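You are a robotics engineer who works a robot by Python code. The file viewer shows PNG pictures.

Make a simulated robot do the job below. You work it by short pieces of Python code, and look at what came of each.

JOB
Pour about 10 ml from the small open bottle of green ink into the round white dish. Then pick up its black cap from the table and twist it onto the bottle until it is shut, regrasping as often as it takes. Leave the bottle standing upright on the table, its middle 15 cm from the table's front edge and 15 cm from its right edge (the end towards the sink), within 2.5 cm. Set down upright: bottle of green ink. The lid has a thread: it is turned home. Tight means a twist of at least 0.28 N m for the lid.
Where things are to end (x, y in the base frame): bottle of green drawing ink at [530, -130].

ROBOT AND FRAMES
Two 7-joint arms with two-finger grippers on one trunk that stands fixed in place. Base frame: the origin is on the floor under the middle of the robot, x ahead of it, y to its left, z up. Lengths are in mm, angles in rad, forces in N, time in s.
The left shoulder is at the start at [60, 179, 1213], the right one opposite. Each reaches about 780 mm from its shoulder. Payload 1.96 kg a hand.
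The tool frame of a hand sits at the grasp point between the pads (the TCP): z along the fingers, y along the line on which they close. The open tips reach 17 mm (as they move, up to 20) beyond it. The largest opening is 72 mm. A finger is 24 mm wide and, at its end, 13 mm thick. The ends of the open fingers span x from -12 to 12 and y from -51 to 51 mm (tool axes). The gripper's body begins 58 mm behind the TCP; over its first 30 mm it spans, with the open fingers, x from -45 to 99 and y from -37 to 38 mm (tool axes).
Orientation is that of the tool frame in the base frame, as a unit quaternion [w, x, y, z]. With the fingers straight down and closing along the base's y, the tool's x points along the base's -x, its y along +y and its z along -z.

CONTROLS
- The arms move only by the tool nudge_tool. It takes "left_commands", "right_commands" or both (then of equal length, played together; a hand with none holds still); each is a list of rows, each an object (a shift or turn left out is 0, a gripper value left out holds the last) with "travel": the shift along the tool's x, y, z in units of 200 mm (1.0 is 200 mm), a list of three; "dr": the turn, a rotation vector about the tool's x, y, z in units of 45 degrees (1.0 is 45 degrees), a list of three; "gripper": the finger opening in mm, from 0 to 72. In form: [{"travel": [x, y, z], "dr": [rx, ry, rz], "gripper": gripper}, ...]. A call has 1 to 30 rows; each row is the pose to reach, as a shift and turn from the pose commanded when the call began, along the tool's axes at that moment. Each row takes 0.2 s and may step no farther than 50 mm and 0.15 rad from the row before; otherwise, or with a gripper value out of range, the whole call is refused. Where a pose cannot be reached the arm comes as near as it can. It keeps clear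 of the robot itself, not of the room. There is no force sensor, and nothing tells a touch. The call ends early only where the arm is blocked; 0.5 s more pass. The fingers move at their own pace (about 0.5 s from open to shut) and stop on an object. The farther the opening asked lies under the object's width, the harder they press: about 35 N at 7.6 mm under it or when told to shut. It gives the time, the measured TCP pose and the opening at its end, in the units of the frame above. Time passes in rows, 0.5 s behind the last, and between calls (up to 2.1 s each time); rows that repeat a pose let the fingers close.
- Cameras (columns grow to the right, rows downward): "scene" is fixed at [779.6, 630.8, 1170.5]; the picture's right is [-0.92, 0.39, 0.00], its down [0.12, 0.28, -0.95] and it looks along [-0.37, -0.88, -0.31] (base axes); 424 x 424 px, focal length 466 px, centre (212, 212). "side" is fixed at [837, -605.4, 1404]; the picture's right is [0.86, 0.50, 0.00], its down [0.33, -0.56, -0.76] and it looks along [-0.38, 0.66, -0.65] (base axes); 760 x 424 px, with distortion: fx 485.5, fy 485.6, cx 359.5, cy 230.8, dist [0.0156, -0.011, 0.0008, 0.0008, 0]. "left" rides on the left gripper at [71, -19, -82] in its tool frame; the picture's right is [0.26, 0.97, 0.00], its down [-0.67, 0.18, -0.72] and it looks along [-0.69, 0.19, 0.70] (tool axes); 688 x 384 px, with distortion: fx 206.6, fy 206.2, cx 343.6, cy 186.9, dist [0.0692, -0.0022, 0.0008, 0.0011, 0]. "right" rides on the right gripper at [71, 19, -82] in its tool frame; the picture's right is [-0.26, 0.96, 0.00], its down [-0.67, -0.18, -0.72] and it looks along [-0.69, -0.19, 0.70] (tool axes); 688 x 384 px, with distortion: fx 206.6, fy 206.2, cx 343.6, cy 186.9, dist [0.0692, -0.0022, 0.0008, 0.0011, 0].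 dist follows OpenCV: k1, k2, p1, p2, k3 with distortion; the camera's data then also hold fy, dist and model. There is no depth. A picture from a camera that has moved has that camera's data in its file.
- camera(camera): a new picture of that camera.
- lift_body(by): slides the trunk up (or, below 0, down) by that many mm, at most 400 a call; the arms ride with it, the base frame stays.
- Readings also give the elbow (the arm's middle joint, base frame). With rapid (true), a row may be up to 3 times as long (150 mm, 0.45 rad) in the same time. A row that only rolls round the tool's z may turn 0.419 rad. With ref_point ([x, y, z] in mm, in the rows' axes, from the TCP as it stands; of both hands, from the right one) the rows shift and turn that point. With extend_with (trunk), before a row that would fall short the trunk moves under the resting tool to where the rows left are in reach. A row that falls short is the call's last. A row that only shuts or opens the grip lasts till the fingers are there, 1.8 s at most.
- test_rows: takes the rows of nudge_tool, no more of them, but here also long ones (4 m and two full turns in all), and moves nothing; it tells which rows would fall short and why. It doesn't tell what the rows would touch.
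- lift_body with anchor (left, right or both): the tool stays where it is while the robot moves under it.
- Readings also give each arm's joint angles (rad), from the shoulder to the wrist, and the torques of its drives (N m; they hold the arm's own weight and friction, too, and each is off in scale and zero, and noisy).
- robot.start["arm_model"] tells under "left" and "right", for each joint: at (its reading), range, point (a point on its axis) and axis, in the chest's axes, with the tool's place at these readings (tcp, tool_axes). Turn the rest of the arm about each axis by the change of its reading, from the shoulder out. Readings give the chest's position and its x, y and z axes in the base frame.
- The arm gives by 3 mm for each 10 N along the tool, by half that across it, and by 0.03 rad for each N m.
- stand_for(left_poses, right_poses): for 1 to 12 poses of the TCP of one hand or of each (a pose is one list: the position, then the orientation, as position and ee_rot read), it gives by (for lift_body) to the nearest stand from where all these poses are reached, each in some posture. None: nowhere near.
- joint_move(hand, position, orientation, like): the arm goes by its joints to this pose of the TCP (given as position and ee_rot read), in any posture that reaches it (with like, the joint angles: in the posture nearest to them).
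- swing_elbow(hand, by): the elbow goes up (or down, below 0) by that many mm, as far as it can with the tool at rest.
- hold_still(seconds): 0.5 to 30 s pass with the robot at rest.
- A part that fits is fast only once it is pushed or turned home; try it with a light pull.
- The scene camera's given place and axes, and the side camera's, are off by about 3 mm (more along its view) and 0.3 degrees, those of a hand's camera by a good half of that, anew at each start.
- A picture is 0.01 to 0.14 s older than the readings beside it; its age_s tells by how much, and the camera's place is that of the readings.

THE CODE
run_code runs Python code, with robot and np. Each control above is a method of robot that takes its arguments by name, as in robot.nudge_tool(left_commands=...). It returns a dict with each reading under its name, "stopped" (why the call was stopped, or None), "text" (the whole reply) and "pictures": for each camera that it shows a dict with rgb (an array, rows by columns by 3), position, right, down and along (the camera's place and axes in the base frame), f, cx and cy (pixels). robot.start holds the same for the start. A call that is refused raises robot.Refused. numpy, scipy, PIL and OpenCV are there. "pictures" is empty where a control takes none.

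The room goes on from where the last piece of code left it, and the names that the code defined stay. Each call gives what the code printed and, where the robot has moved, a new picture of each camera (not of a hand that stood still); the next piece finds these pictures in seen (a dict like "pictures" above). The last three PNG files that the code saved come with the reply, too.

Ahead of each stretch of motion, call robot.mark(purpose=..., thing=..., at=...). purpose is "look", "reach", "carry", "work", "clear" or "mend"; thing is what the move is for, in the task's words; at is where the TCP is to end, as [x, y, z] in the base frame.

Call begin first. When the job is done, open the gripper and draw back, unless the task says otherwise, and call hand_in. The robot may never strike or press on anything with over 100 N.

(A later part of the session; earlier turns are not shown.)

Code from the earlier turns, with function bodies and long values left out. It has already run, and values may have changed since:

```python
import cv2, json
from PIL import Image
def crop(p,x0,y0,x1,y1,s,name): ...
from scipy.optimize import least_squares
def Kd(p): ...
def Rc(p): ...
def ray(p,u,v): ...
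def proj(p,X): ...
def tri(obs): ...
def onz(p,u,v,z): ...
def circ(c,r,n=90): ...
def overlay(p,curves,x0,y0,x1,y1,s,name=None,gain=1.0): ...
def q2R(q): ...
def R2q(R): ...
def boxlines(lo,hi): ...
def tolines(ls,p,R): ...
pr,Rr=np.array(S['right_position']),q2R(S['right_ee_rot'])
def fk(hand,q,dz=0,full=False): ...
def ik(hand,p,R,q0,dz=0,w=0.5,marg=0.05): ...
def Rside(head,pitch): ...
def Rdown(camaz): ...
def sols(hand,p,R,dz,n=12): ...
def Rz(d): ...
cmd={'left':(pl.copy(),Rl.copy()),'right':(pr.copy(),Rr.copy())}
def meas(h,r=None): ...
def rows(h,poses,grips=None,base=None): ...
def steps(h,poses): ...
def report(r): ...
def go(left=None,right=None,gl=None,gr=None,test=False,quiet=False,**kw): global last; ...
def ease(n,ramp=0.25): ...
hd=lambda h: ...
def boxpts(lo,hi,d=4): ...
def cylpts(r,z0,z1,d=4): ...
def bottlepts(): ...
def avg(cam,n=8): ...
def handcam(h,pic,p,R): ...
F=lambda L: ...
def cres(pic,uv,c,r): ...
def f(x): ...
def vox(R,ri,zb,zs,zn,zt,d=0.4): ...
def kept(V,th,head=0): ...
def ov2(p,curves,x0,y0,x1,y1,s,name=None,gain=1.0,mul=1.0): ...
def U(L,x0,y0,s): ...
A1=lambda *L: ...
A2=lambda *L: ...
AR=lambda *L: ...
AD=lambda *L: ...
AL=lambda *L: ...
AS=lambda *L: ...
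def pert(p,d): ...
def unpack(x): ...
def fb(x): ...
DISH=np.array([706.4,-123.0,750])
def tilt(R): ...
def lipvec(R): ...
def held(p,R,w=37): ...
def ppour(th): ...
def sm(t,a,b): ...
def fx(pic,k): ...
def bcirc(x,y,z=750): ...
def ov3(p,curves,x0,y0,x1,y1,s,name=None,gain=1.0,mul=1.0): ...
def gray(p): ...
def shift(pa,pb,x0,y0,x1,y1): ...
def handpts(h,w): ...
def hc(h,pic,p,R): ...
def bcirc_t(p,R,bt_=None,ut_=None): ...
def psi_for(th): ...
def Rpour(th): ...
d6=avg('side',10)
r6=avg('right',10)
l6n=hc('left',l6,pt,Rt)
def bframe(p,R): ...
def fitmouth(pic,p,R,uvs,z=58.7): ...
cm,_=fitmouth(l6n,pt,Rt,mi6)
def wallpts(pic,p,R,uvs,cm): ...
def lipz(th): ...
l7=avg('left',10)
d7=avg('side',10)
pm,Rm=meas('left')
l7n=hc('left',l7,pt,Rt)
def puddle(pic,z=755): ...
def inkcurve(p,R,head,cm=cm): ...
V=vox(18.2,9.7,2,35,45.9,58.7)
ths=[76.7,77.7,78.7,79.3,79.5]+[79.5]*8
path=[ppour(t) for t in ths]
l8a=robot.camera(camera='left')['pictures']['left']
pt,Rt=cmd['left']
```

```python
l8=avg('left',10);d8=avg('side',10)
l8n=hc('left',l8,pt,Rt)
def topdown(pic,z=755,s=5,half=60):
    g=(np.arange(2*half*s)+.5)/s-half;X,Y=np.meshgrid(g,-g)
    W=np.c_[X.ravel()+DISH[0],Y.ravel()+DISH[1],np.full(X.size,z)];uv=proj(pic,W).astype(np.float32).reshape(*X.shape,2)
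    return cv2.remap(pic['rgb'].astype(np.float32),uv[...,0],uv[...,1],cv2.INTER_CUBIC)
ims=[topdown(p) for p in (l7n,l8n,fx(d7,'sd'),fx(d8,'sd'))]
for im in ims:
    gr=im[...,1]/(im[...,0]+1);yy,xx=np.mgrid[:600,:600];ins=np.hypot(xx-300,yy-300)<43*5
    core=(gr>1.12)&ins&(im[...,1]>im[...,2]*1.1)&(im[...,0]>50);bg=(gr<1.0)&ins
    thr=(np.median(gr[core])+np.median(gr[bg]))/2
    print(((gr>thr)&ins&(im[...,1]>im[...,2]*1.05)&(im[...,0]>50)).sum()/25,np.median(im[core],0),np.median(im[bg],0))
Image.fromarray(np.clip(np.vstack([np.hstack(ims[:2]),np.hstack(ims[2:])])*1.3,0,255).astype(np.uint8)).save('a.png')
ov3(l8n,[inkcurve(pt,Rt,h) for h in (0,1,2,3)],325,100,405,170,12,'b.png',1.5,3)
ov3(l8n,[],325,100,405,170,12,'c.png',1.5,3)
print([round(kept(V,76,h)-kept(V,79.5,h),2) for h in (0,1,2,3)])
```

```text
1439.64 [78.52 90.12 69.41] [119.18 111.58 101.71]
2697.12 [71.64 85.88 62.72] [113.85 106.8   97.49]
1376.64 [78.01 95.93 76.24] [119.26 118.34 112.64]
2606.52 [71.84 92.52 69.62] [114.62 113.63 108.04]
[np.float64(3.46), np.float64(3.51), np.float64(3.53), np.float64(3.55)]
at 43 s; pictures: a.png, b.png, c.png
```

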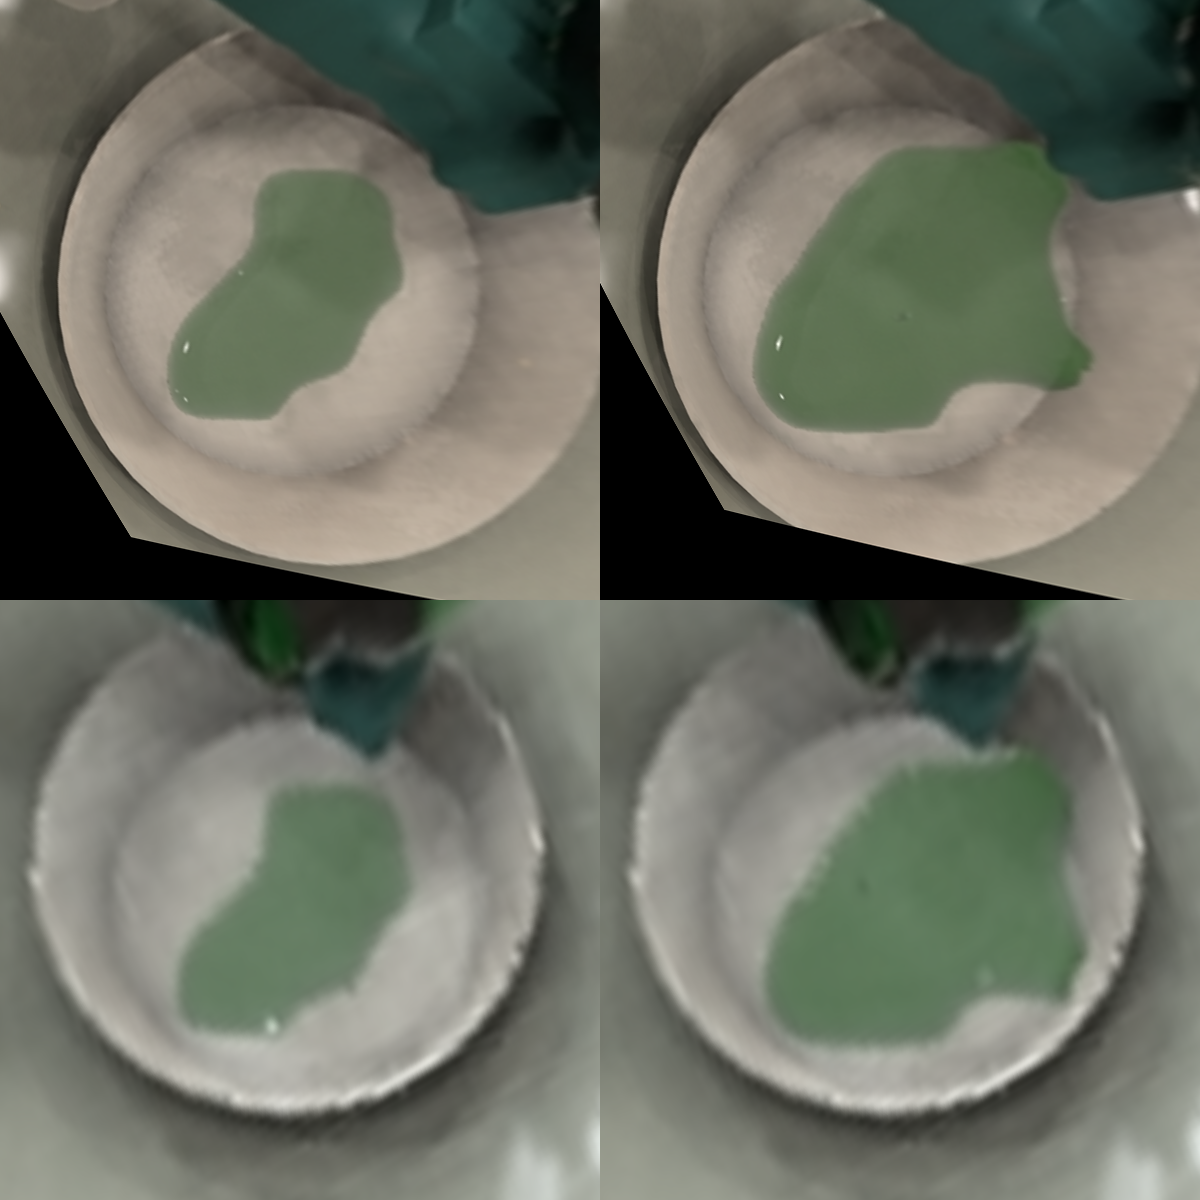

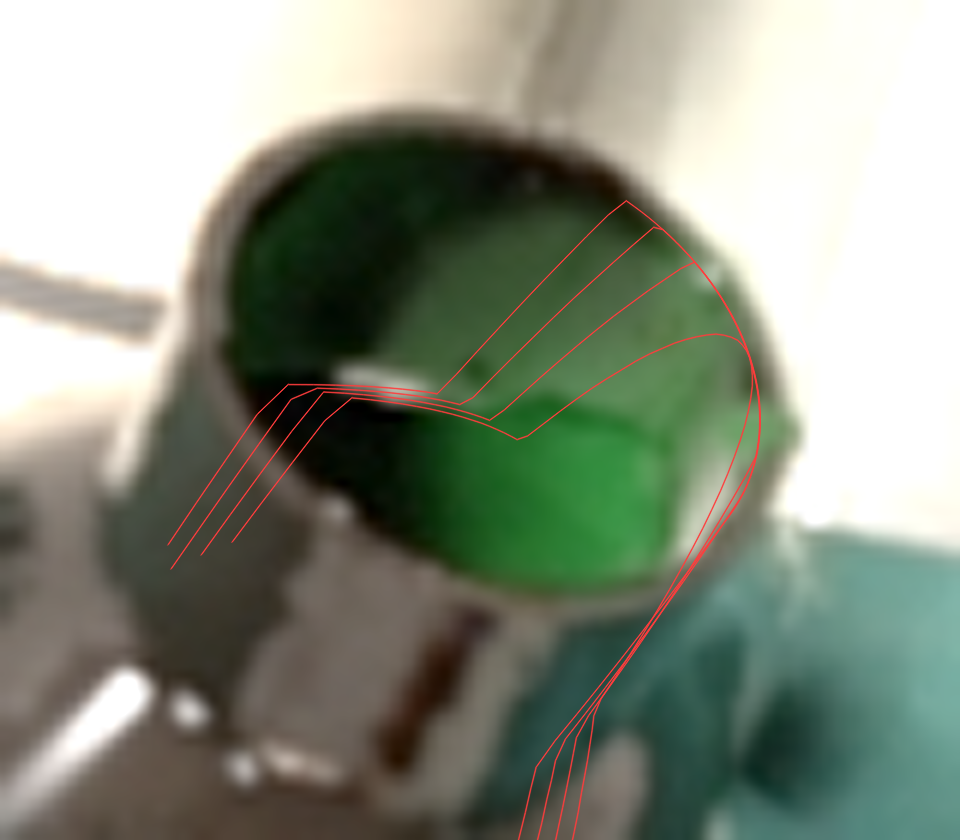

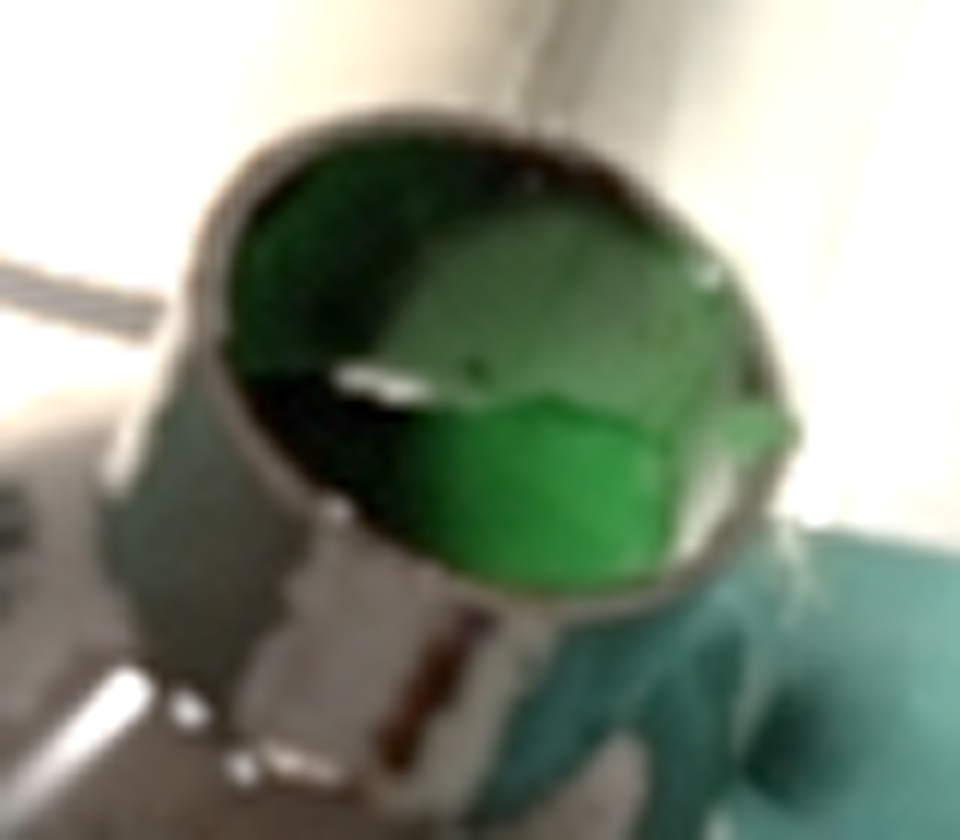

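```python
last=robot.hold_still(seconds=2.0);print(last['time'])
l9=avg('left',10);d9=avg('side',10)
l9n=hc('left',l9,pt,Rt)
def pudstat(pics,name='a.png'):
    ims=[topdown(p) for p in pics]
    for im in ims:
        gr=im[...,1]/(im[...,0]+1);yy,xx=np.mgrid[:600,:600];ins=np.hypot(xx-300,yy-300)<45*5
        core=(gr>1.12)&ins&(im[...,1]>im[...,2]*1.1)&(im[...,0]>45);bg=(gr<1.0)&ins
        thr=(np.median(gr[core])+np.median(gr[bg]))/2
        mc,mb=np.median(im[core],0),np.median(im[bg],0)
        print(((gr>thr)&ins&(im[...,1]>im[...,2]*1.05)&(im[...,0]>45)).sum()/25,mc,mb,round(float(np.log(np.median(gr[core])/np.median(gr[bg]))),3))
    Image.fromarray(np.clip(np.vstack([np.hstack(ims[:2]),np.hstack(ims[2:])])*1.3,0,255).astype(np.uint8)).save(name)
pudstat((l8n,l9n,fx(d8,'sd'),fx(d9,'sd')))
ov3(l9n,[inkcurve(pt,Rt,h) for h in (0,1,2,3)],325,100,405,170,12,'b.png',1.5,3)
ov3(l9n,[],395,30,625,230,5,'c.png',1.2,1.3);
```

```text
44.6
2715.2 [71.61 85.86 62.7 ] [114.36 107.23  97.79] 0.246
2700.24 [74.38 86.94 65.54] [111.16 104.12  94.92] 0.218
2618.88 [71.83 92.51 69.62] [112.91 112.12 106.64] 0.258
2643.96 [76.35 95.08 74.56] [110.92 110.46 105.2 ] 0.225
at 45 s; pictures: scene, side, a.png, b.png, c.png
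```

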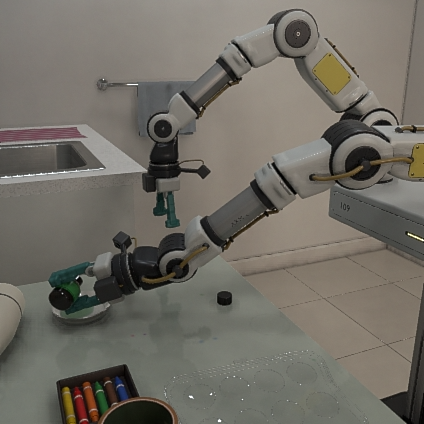

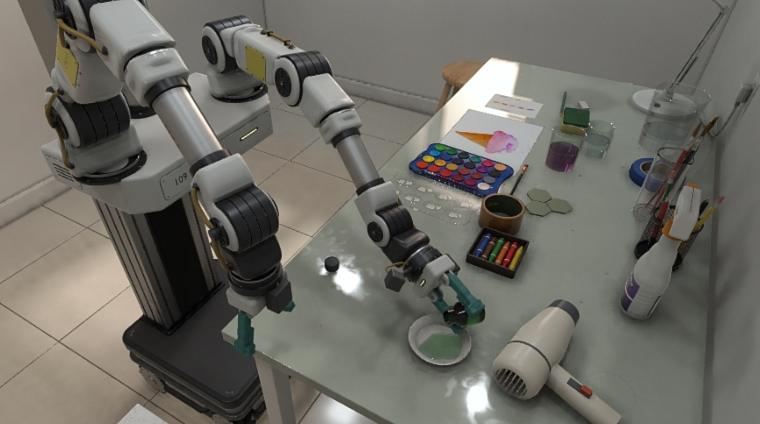

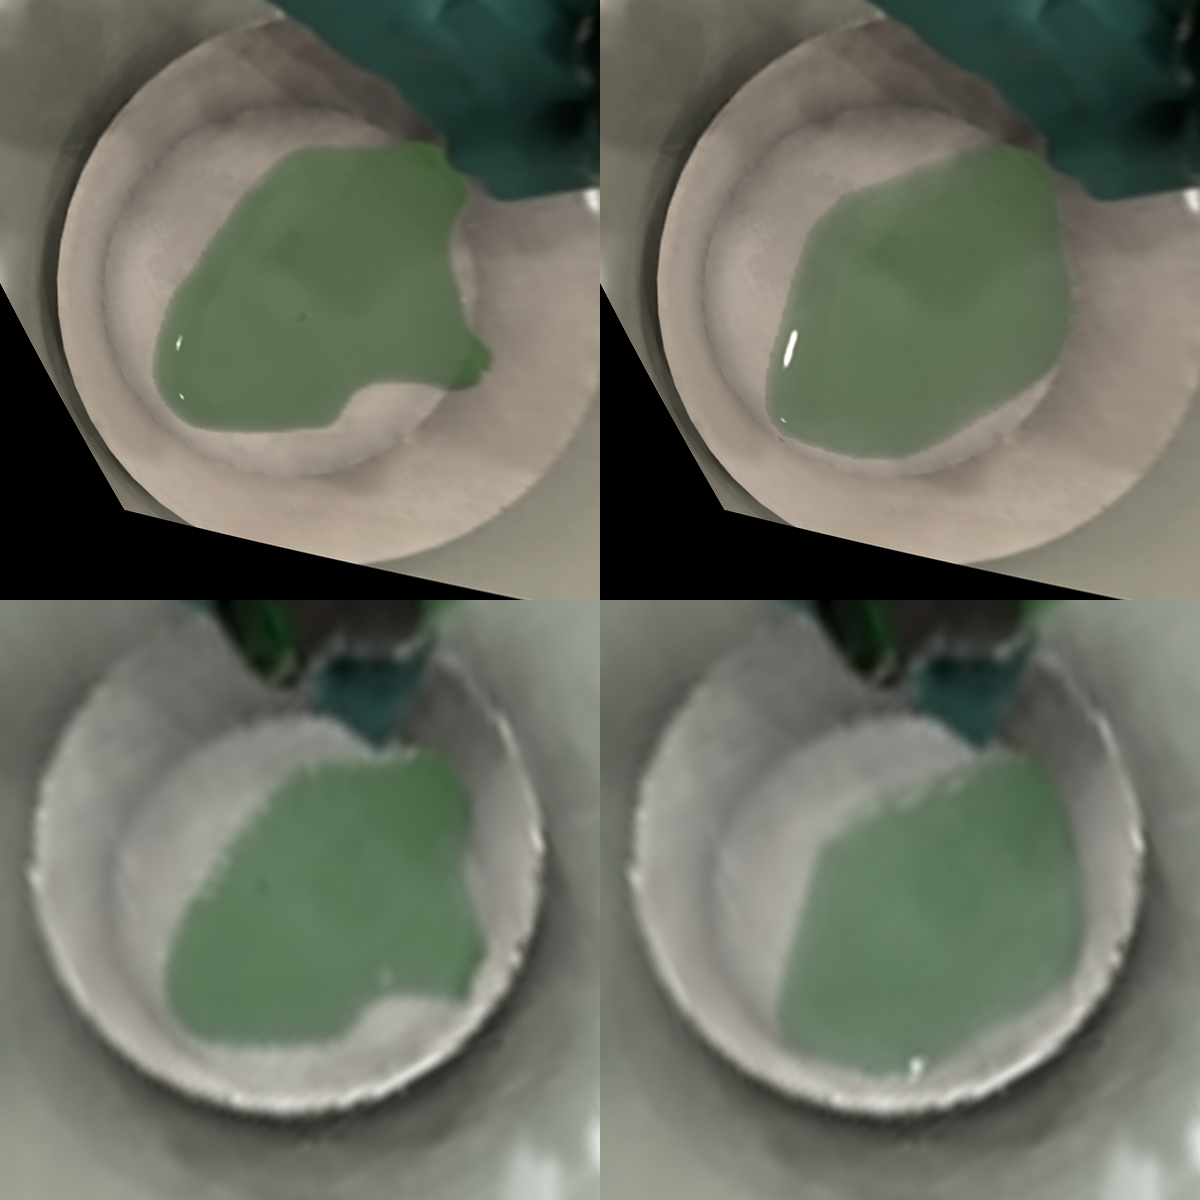

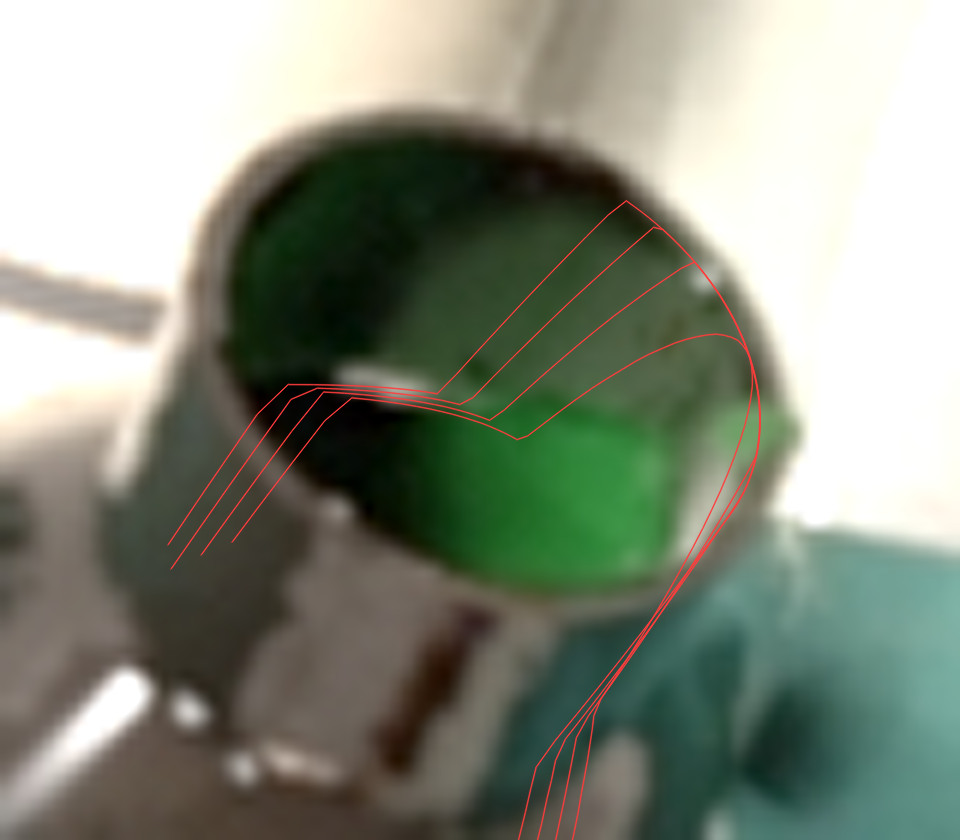

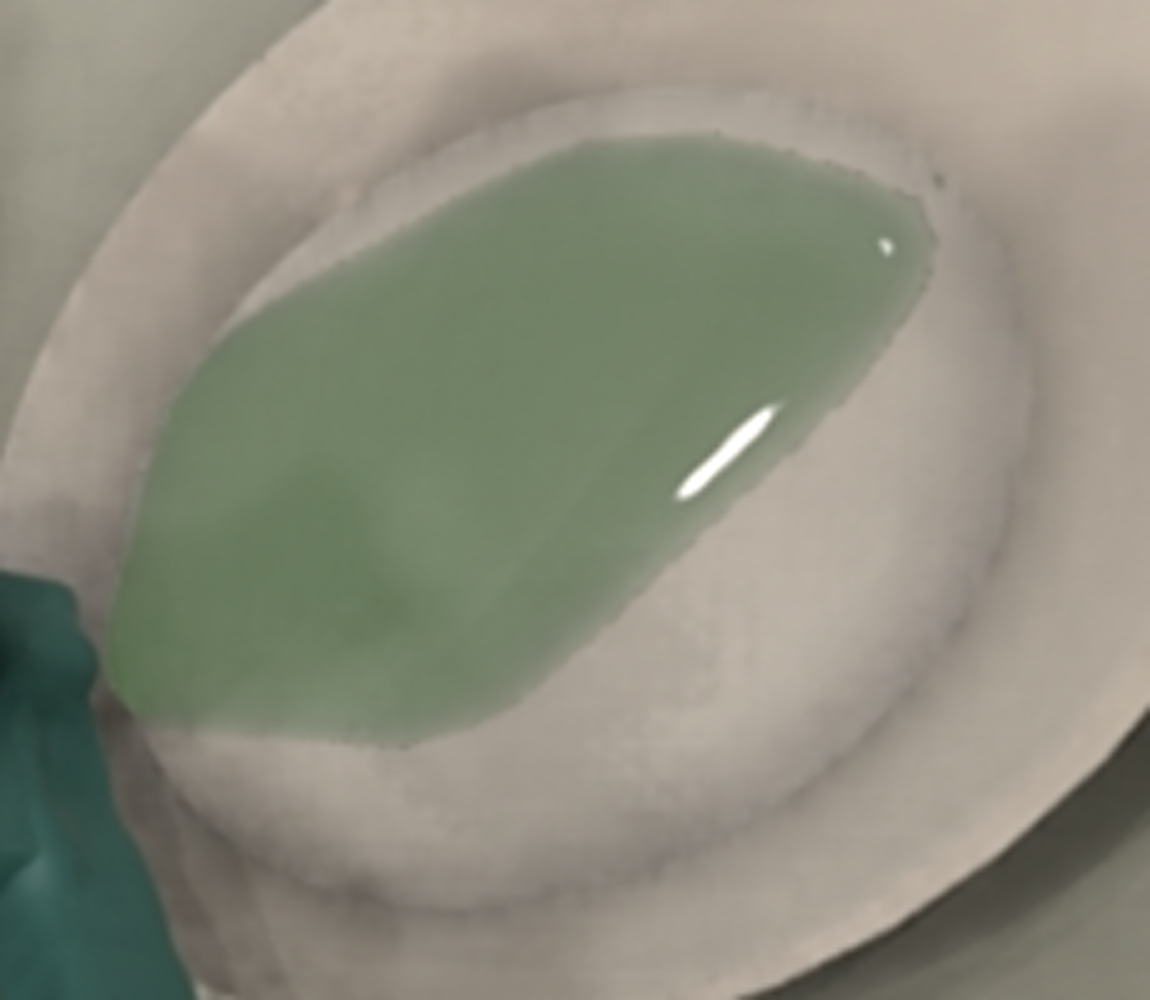

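```python
r9=avg('right',16)
pr9=np.array([495.9,-287.6,856.4])
r9n=hc('right',r9,pr9,Rr);r6n=hc('right',r6,pr9,Rr)
uv=proj(r9n,pt+lipvec(Rt))[0];print(uv)
x0,y0=int(uv[0])-25,int(uv[1])-20
a=ov3(r9n,[],x0,y0,x0+50,y0+45,13,None,1.5,2.5);b=ov3(r6n,[],x0,y0,x0+50,y0+45,13,None,1.5,2.5)
Image.fromarray(np.hstack([a,b])).save('a.png')
ims=[ov3(fx(d,'sd'),[],438,302,462,328,18,None,1.5,2.5) for d in (d6,d7,d9)]
Image.fromarray(np.hstack(ims)).save('b.png')
# refraction of the neck's foot through a level surface
def refr_foot(pic,p,R,head,n=1.33):
    o0,M=bframe(p,R);o0=o0+M@np.r_[cm[:2],0];u=M[:,2];dn=np.array([0,0,-1.])+u*u[2];dn/=np.linalg.norm(dn);lip=o0+u*58.7+dn*cm[2];e=np.cross(u,dn)
    zs=lip[2]+head;C=np.array(pic['position']);out=[]
    for a in np.radians(np.linspace(-80,80,81)):
        X=o0+u*45.9+cm[2]*(np.cos(a)*dn+np.sin(a)*e)
        if X[2]>=zs: continue
        D=np.linalg.norm(C[:2]-X[:2]);s=np.linspace(0,D,4000);k=np.argmin(n*np.hypot(s,zs-X[2])+np.hypot(D-s,C[2]-zs))
        out.append(np.r_[X[:2]+(C[:2]-X[:2])*s[k]/D,zs])
    return np.array(out)
p7,R7=ppour(76)
a=ov3(l7n,[refr_foot(l7n,p7,R7,h) for h in (-1,0,1,2,3)],335,105,400,160,10,None,1.5,3)
b=ov3(l9n,[refr_foot(l9n,pt,Rt,h) for h in (-1,0,1,2,3)],335,105,400,160,10,None,1.5,3)
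Image.fromarray(np.hstack([a,b])).save('c.png')
```

```text
[527.99 245.68]
at 45 s; pictures: a.png, b.png, c.png
```

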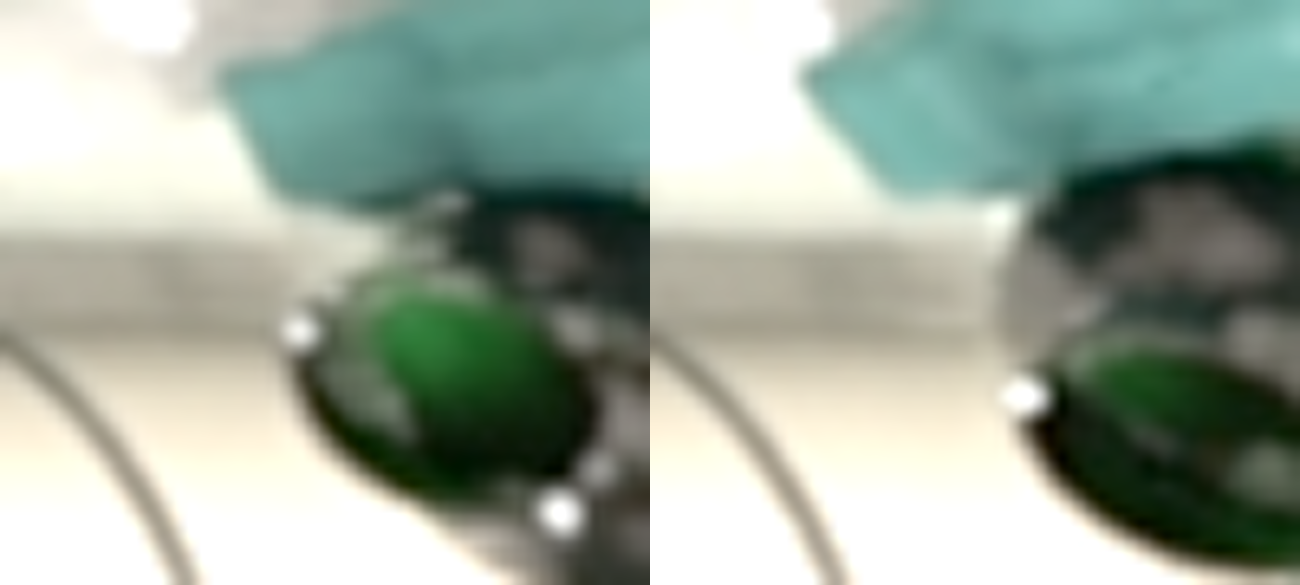

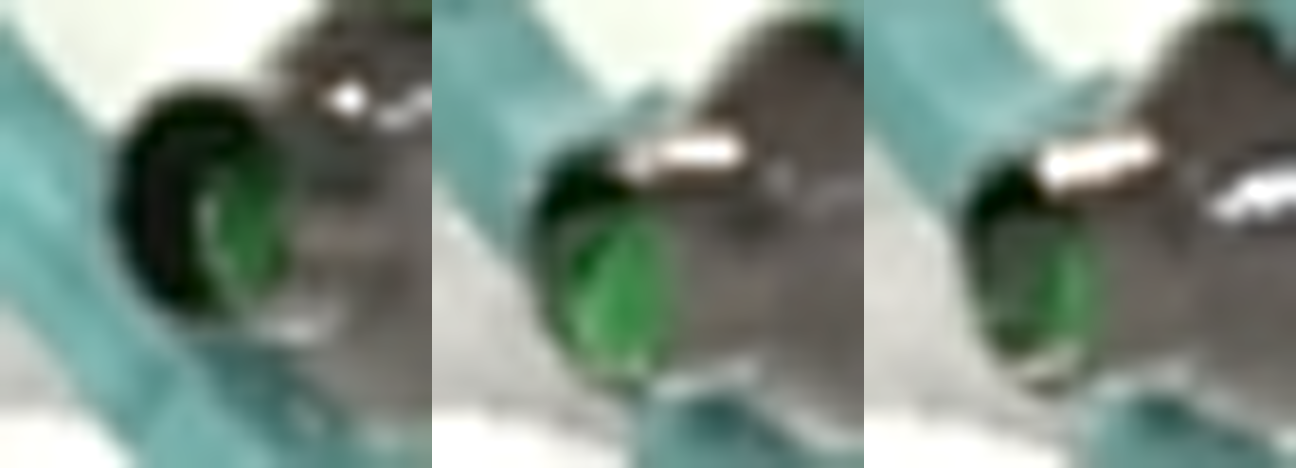

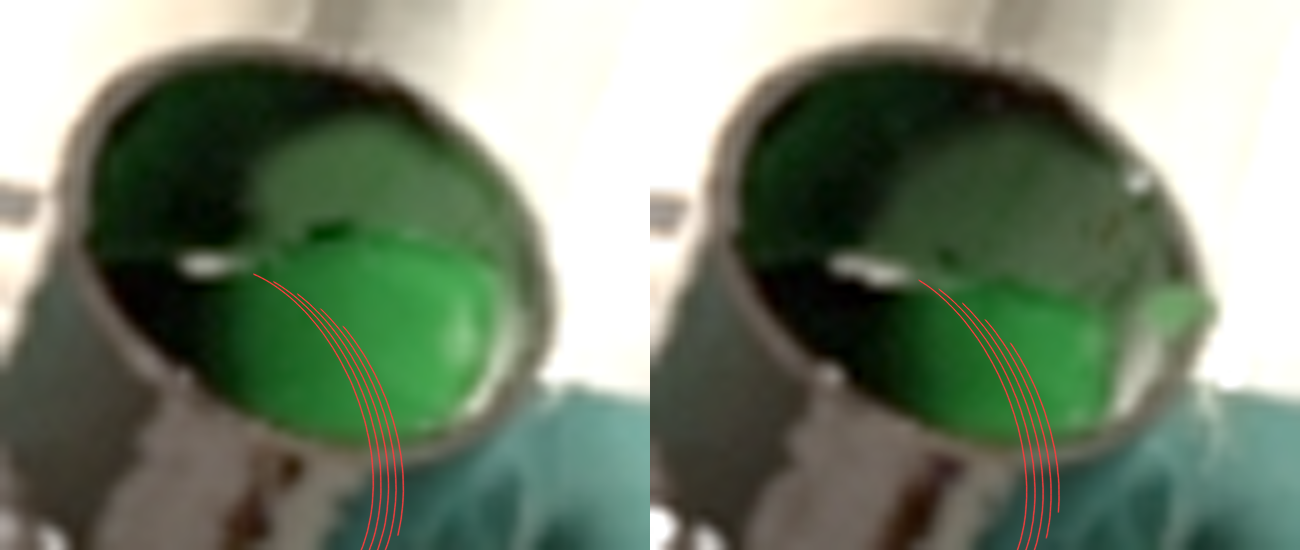

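```python
ths=[80,80.6,81.2,81.5]+[81.5]*2
path=[ppour(t) for t in ths]
robot.mark(purpose='work',thing='pour green ink into the white dish',at=path[-1][0].tolist())
r=go(left=path,gl=0)
last=robot.hold_still(seconds=2.0);print(last['time'])
pt,Rt=cmd['left'];print(tilt(meas('left')[1]))
l10=avg('left',10);d10=avg('side',10)
l10n=hc('left',l10,pt,Rt)
pudstat((l9n,l10n,fx(d9,'sd'),fx(d10,'sd')))
ov3(l10n,[],325,100,405,170,12,'b.png',1.5,3)
ov3(l10n,[],395,20,635,230,5,'c.png',1.2,1.3);
```

```text
t 46.1 stopped None chest z 1026.4
left [726.7 -91.1 813.9] err [ 0.71 -0.51  0.9 ] [ 0.08  0.17 -0.2 ] grip 35.9 
   q [-0.34  1.39  0.1   0.86  0.01 -0.36  1.52] tau [ -0.23 -18.24   0.67  -6.76  -0.02  -1.23  -0.03]
right [ 495.6 -287.5  856.5] err [-0.4  0.2 -0.2] [0. 0. 0.] grip 72.0 
   q [ 0.19  0.64 -0.07  1.65  0.06  0.86 -0.28] tau [  0.37 -19.26  -0.28  -6.89   0.05   0.2   -0.02]
48.5
81.46227098231931
2700.24 [74.38 86.94 65.54] [111.16 104.12  94.92] 0.218
3245.88 [72.17 84.88 63.55] [106.63  99.79  90.59] 0.229
2643.96 [76.35 95.08 74.56] [110.92 110.46 105.2 ] 0.225
3195.48 [74.59 93.94 72.71] [109.57 109.02 103.96] 0.236
at 48 s; pictures: scene, side, a.png, b.png, c.png
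```

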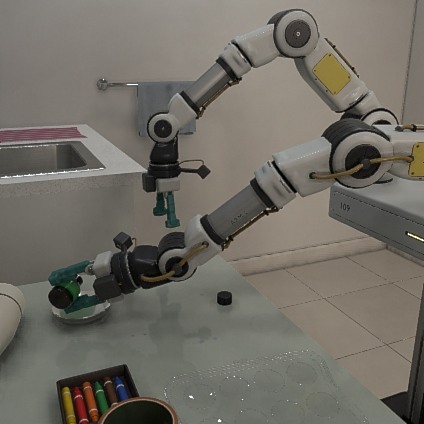

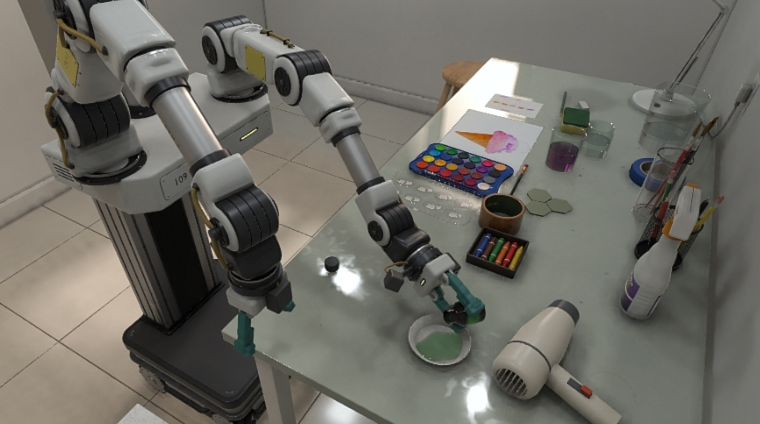

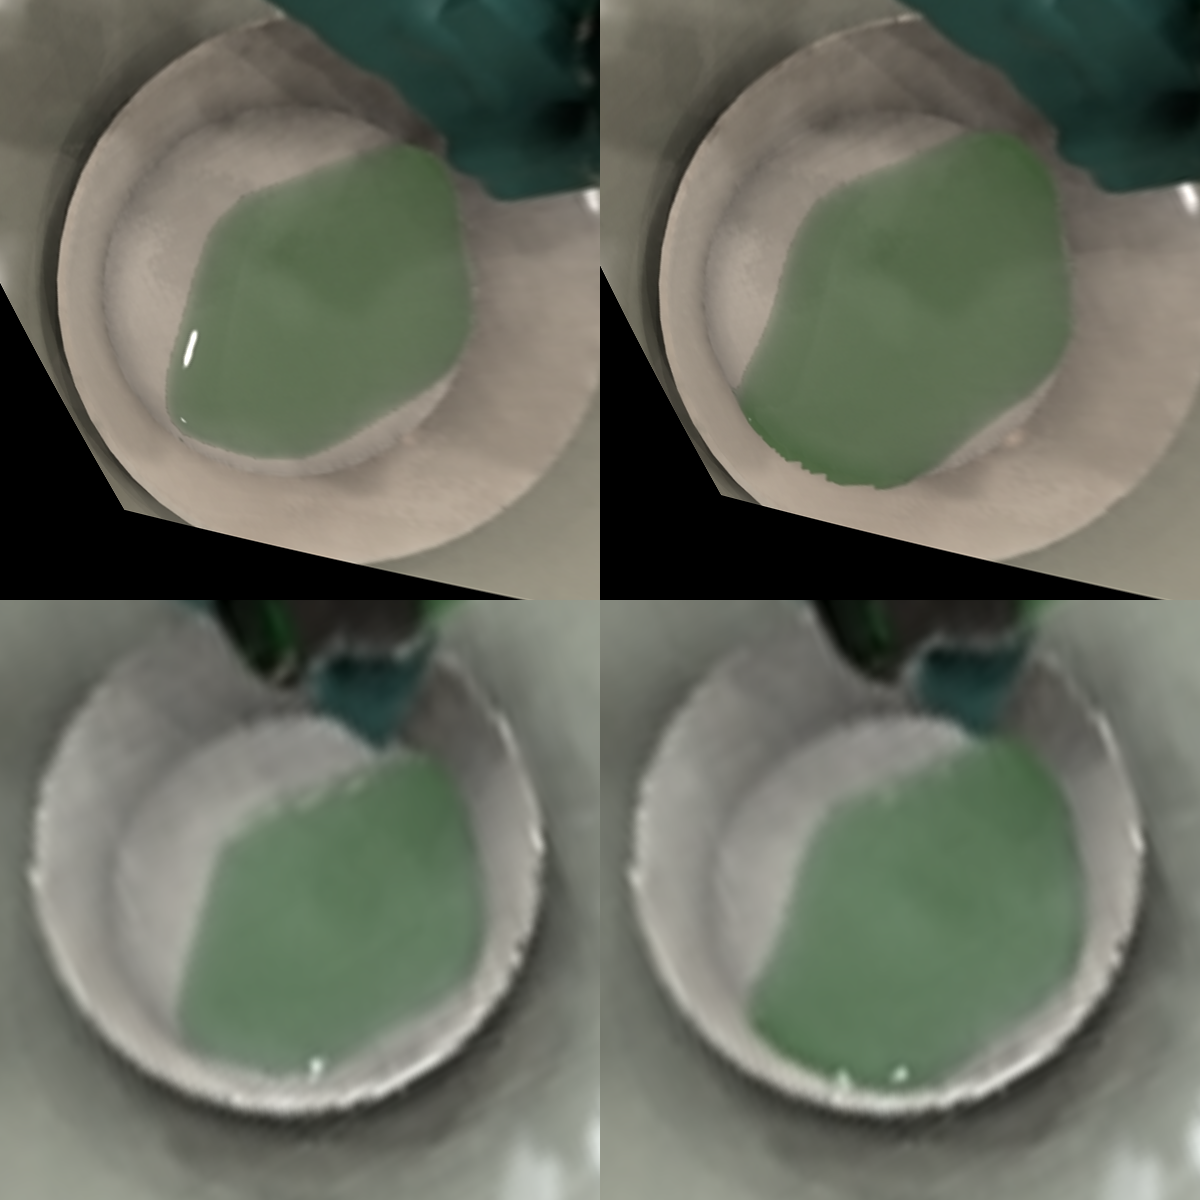

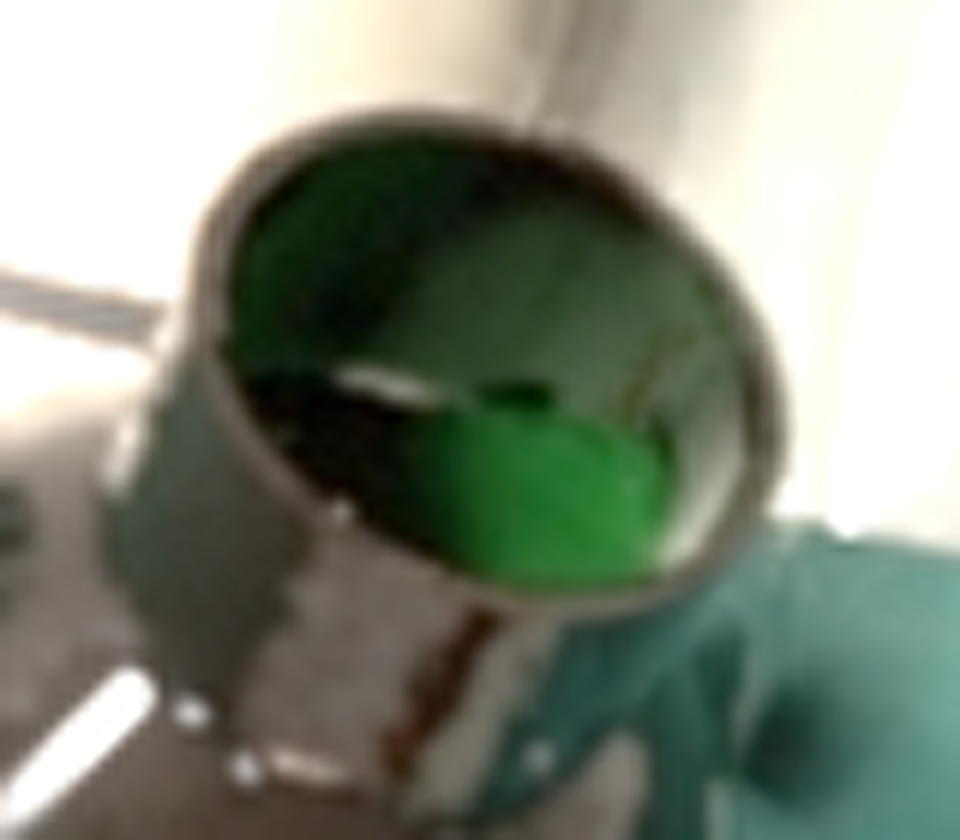

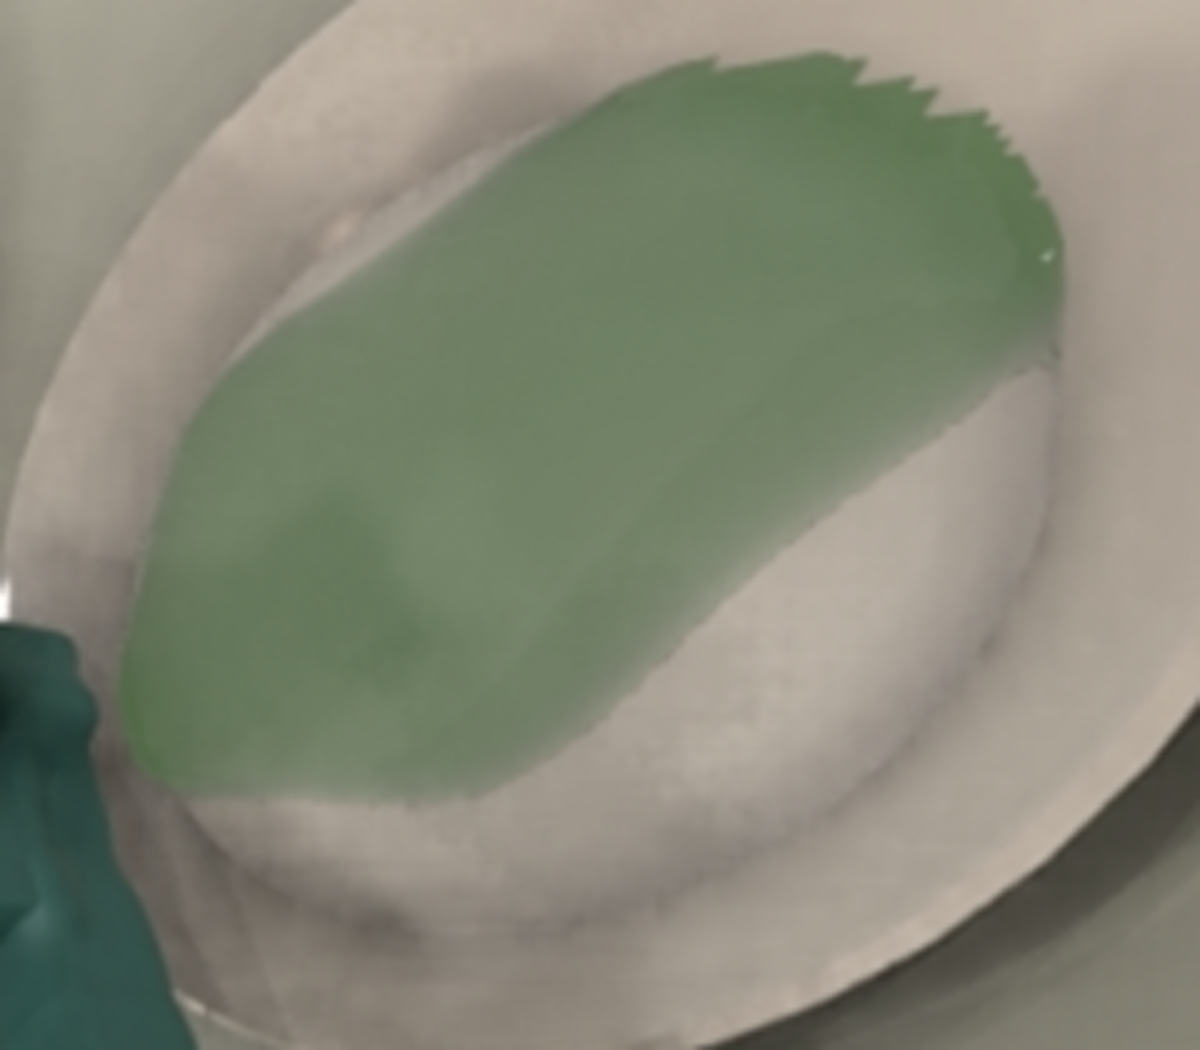

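```python
ths=[82.0,82.4,82.4]
path=[ppour(t) for t in ths]
robot.mark(purpose='work',thing='pour green ink into the white dish',at=path[-1][0].tolist())
r=go(left=path,gl=0,quiet=True)
last=robot.hold_still(seconds=1.5);print(last['time'])
pt,Rt=cmd['left'];print(tilt(meas('left')[1]))
l11=avg('left',10);d11=avg('side',10)
l11n=hc('left',l11,pt,Rt)
pudstat((l10n,l11n,fx(d10,'sd'),fx(d11,'sd')))
ov3(l11n,[],325,100,405,170,12,'b.png',1.5,3)
def optical(pic):
    im=topdown(pic);lg=np.log((im[...,1]+1)/(im[...,0]+1));yy,xx=np.mgrid[:600,:600];ins=(np.hypot(xx-300,yy-300)<44*5)&(im[...,0]>45)
    b=np.median(lg[ins&(lg<0)]);d=np.where(ins&(lg-b>0.03)&(im[...,1]>im[...,2]*1.03),lg-b,0);return round(float(d.sum()/25))
print([optical(p) for p in (l7n,l8n,l9n,l10n,l11n)],[optical(fx(p,'sd')) for p in (d7,d8,d9,d10,d11)])
```

```text
51.0
82.17216426886378
3245.88 [72.17 84.88 63.55] [106.63  99.79  90.59] 0.229
330.24 [47.2  73.43 44.35] [103.89  98.4   87.99] 0.483
3195.48 [74.59 93.94 72.71] [109.57 109.02 103.96] 0.236
481.04 [53.23 78.39 53.48] [72.64 73.43 68.69] 0.277
code38:13: RuntimeWarning: invalid value encountered in log
  im=topdown(pic);lg=np.log((im[...,1]+1)/(im[...,0]+1));yy,xx=np.mgrid[:600,:600];ins=(np.hypot(xx-300,yy-300)<44*5)&(im[...,0]>45)
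[297, 690, 590, 756, 190] [310, 712, 622, 779, 213]
at 51 s; pictures: scene, side, a.png, b.png
```

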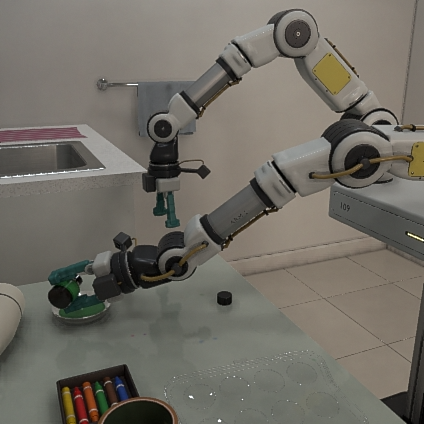

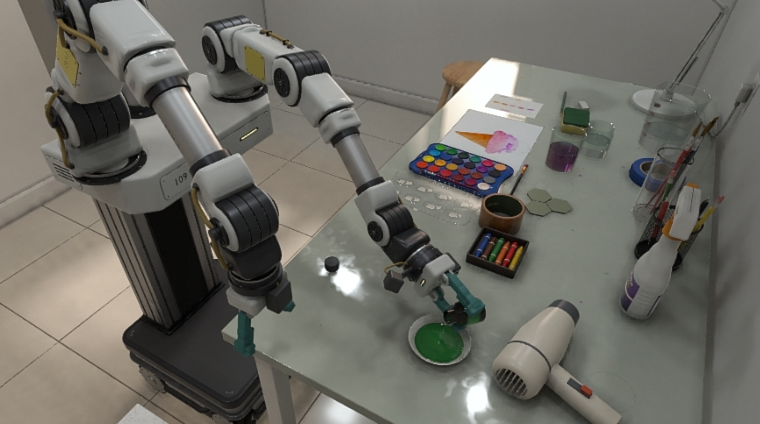

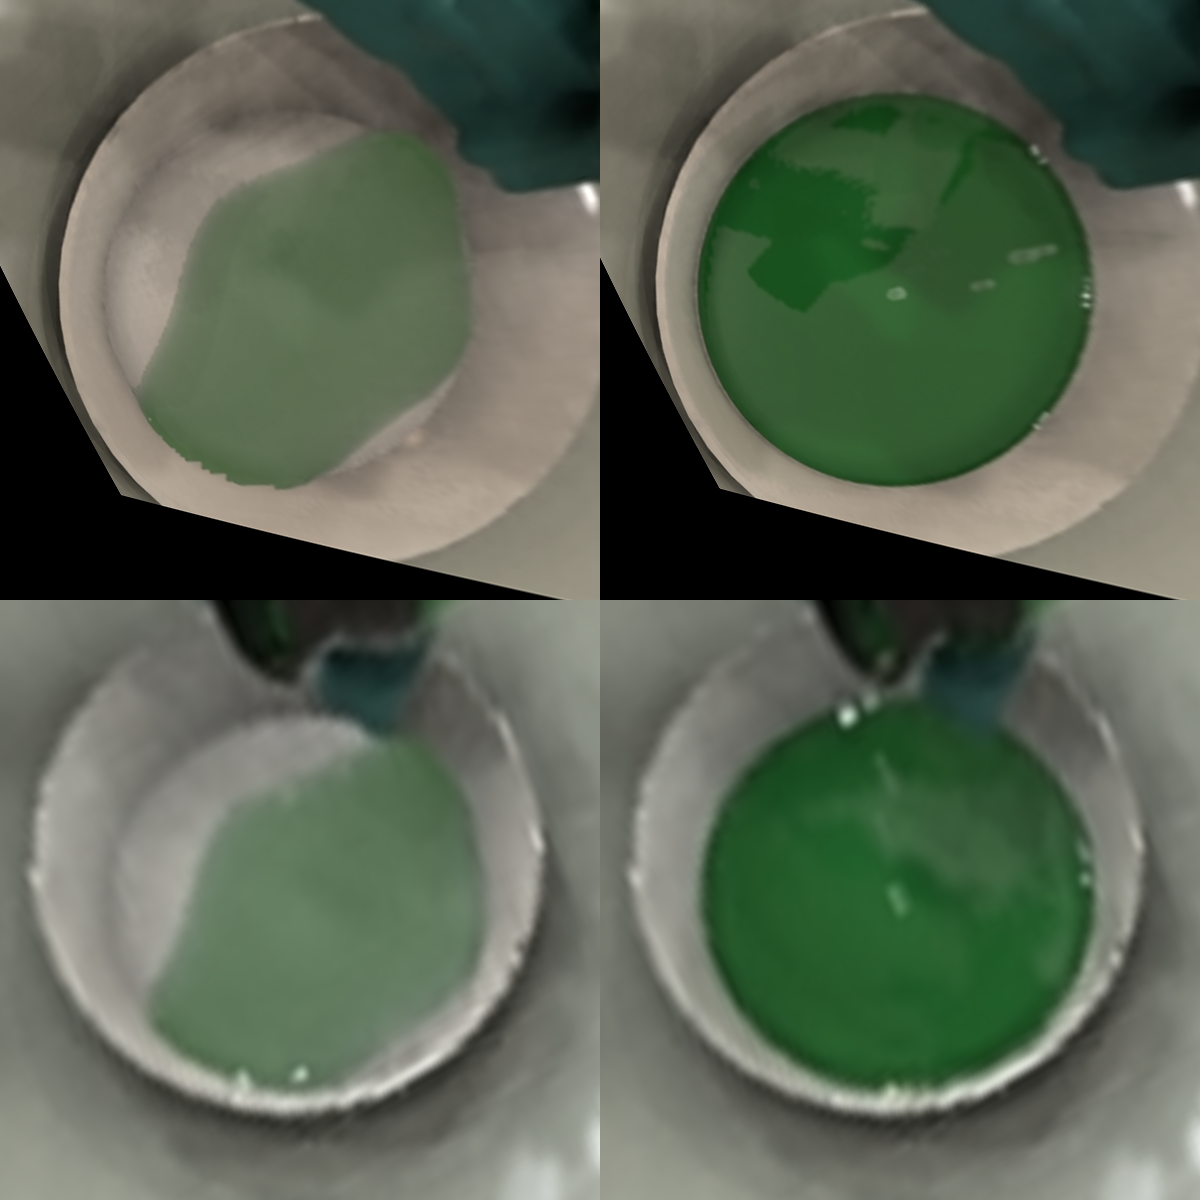

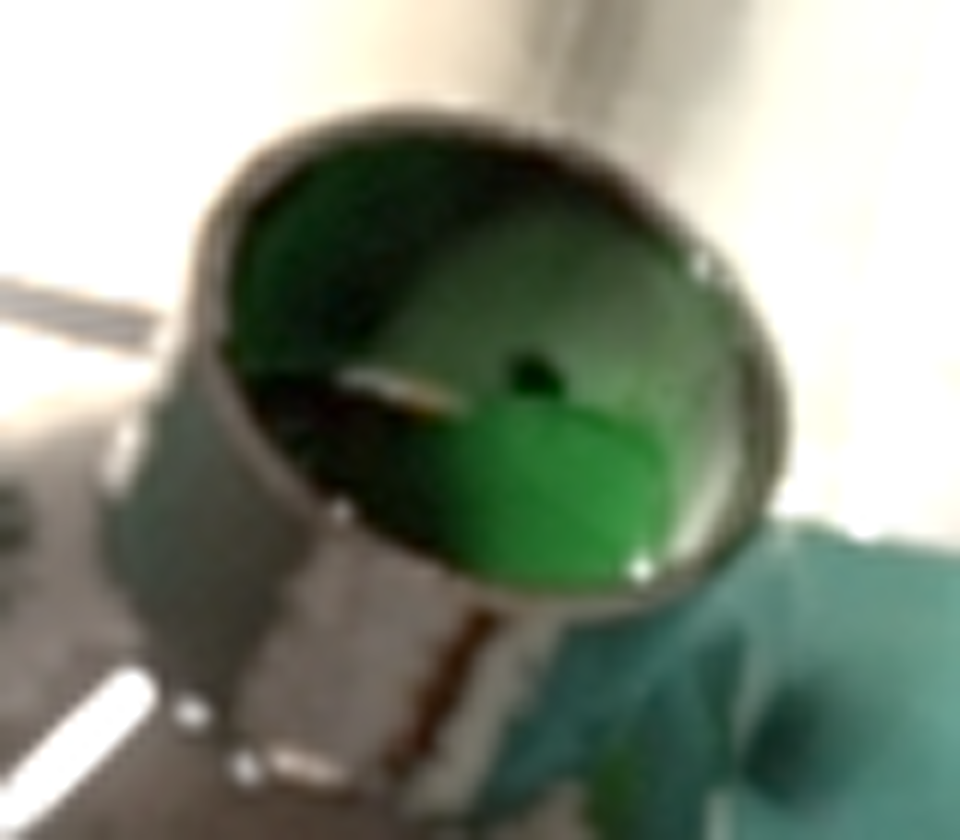

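```python
def edgepts(pic,c,r,w,chan,mode,angs):
    out=[];im=chan(pic['rgb']).astype(np.float32)
    for a in np.radians(angs):
        rr=np.linspace(r-w,r+w,161);W=np.c_[c[0]+rr*np.cos(a),c[1]+rr*np.sin(a),np.full(161,c[2])];uv=proj(pic,W).astype(np.float32)
        if uv.min()<2: continue
        v=cv2.remap(im,uv[None,:,0],uv[None,:,1],cv2.INTER_CUBIC)[0];g=np.gradient(cv2.GaussianBlur(v[None],(0,0),4)[0])
        k=np.argmax(mode*g) if mode else np.argmax(np.abs(g));out.append(uv[k])
    return np.array(out)
def fitc(pic,uvs,z):
    X=np.array([onz(pic,u,v,z)[:2] for u,v in uvs]);s=least_squares(lambda x:np.linalg.norm(X-x[:2],axis=1)-x[2],[*X.mean(0),40],loss='soft_l1',f_scale=0.2);return np.r_[s.x,np.median(np.abs(s.fun))]
ov3(l11n,[],390,0,680,245,4,'a.png',1.2,1.3)
ov3(l10n,[],390,0,680,245,4,'b.png',1.0,1.7)
red=lambda a:a[...,0]
for nm,pic,angs in (('hand',l11n,np.arange(-180,180,6)),('side',fx(d11,'sd'),np.r_[np.arange(-60,40,6),np.arange(110,230,6)])):
    w_=edgepts(pic,DISH+[-1,2,5],39.6,4,red,1,angs)
    for z in (754,755,756,757): print(nm,'water',z,fitc(pic,w_,z))
```

```text
hand water 754 [ 706.13 -120.9    39.84    0.08]
hand water 755 [ 705.44 -120.98   39.46    0.08]
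hand water 756 [ 704.76 -121.05   39.09    0.08]
hand water 757 [ 704.07 -121.12   38.72    0.08]
side water 754 [ 705.85 -121.48   39.61    0.35]
side water 755 [ 706.05 -122.22   39.55    0.35]
side water 756 [ 706.25 -122.96   39.49    0.35]
side water 757 [ 706.45 -123.69   39.43    0.35]
at 51 s; pictures: a.png, b.png
```

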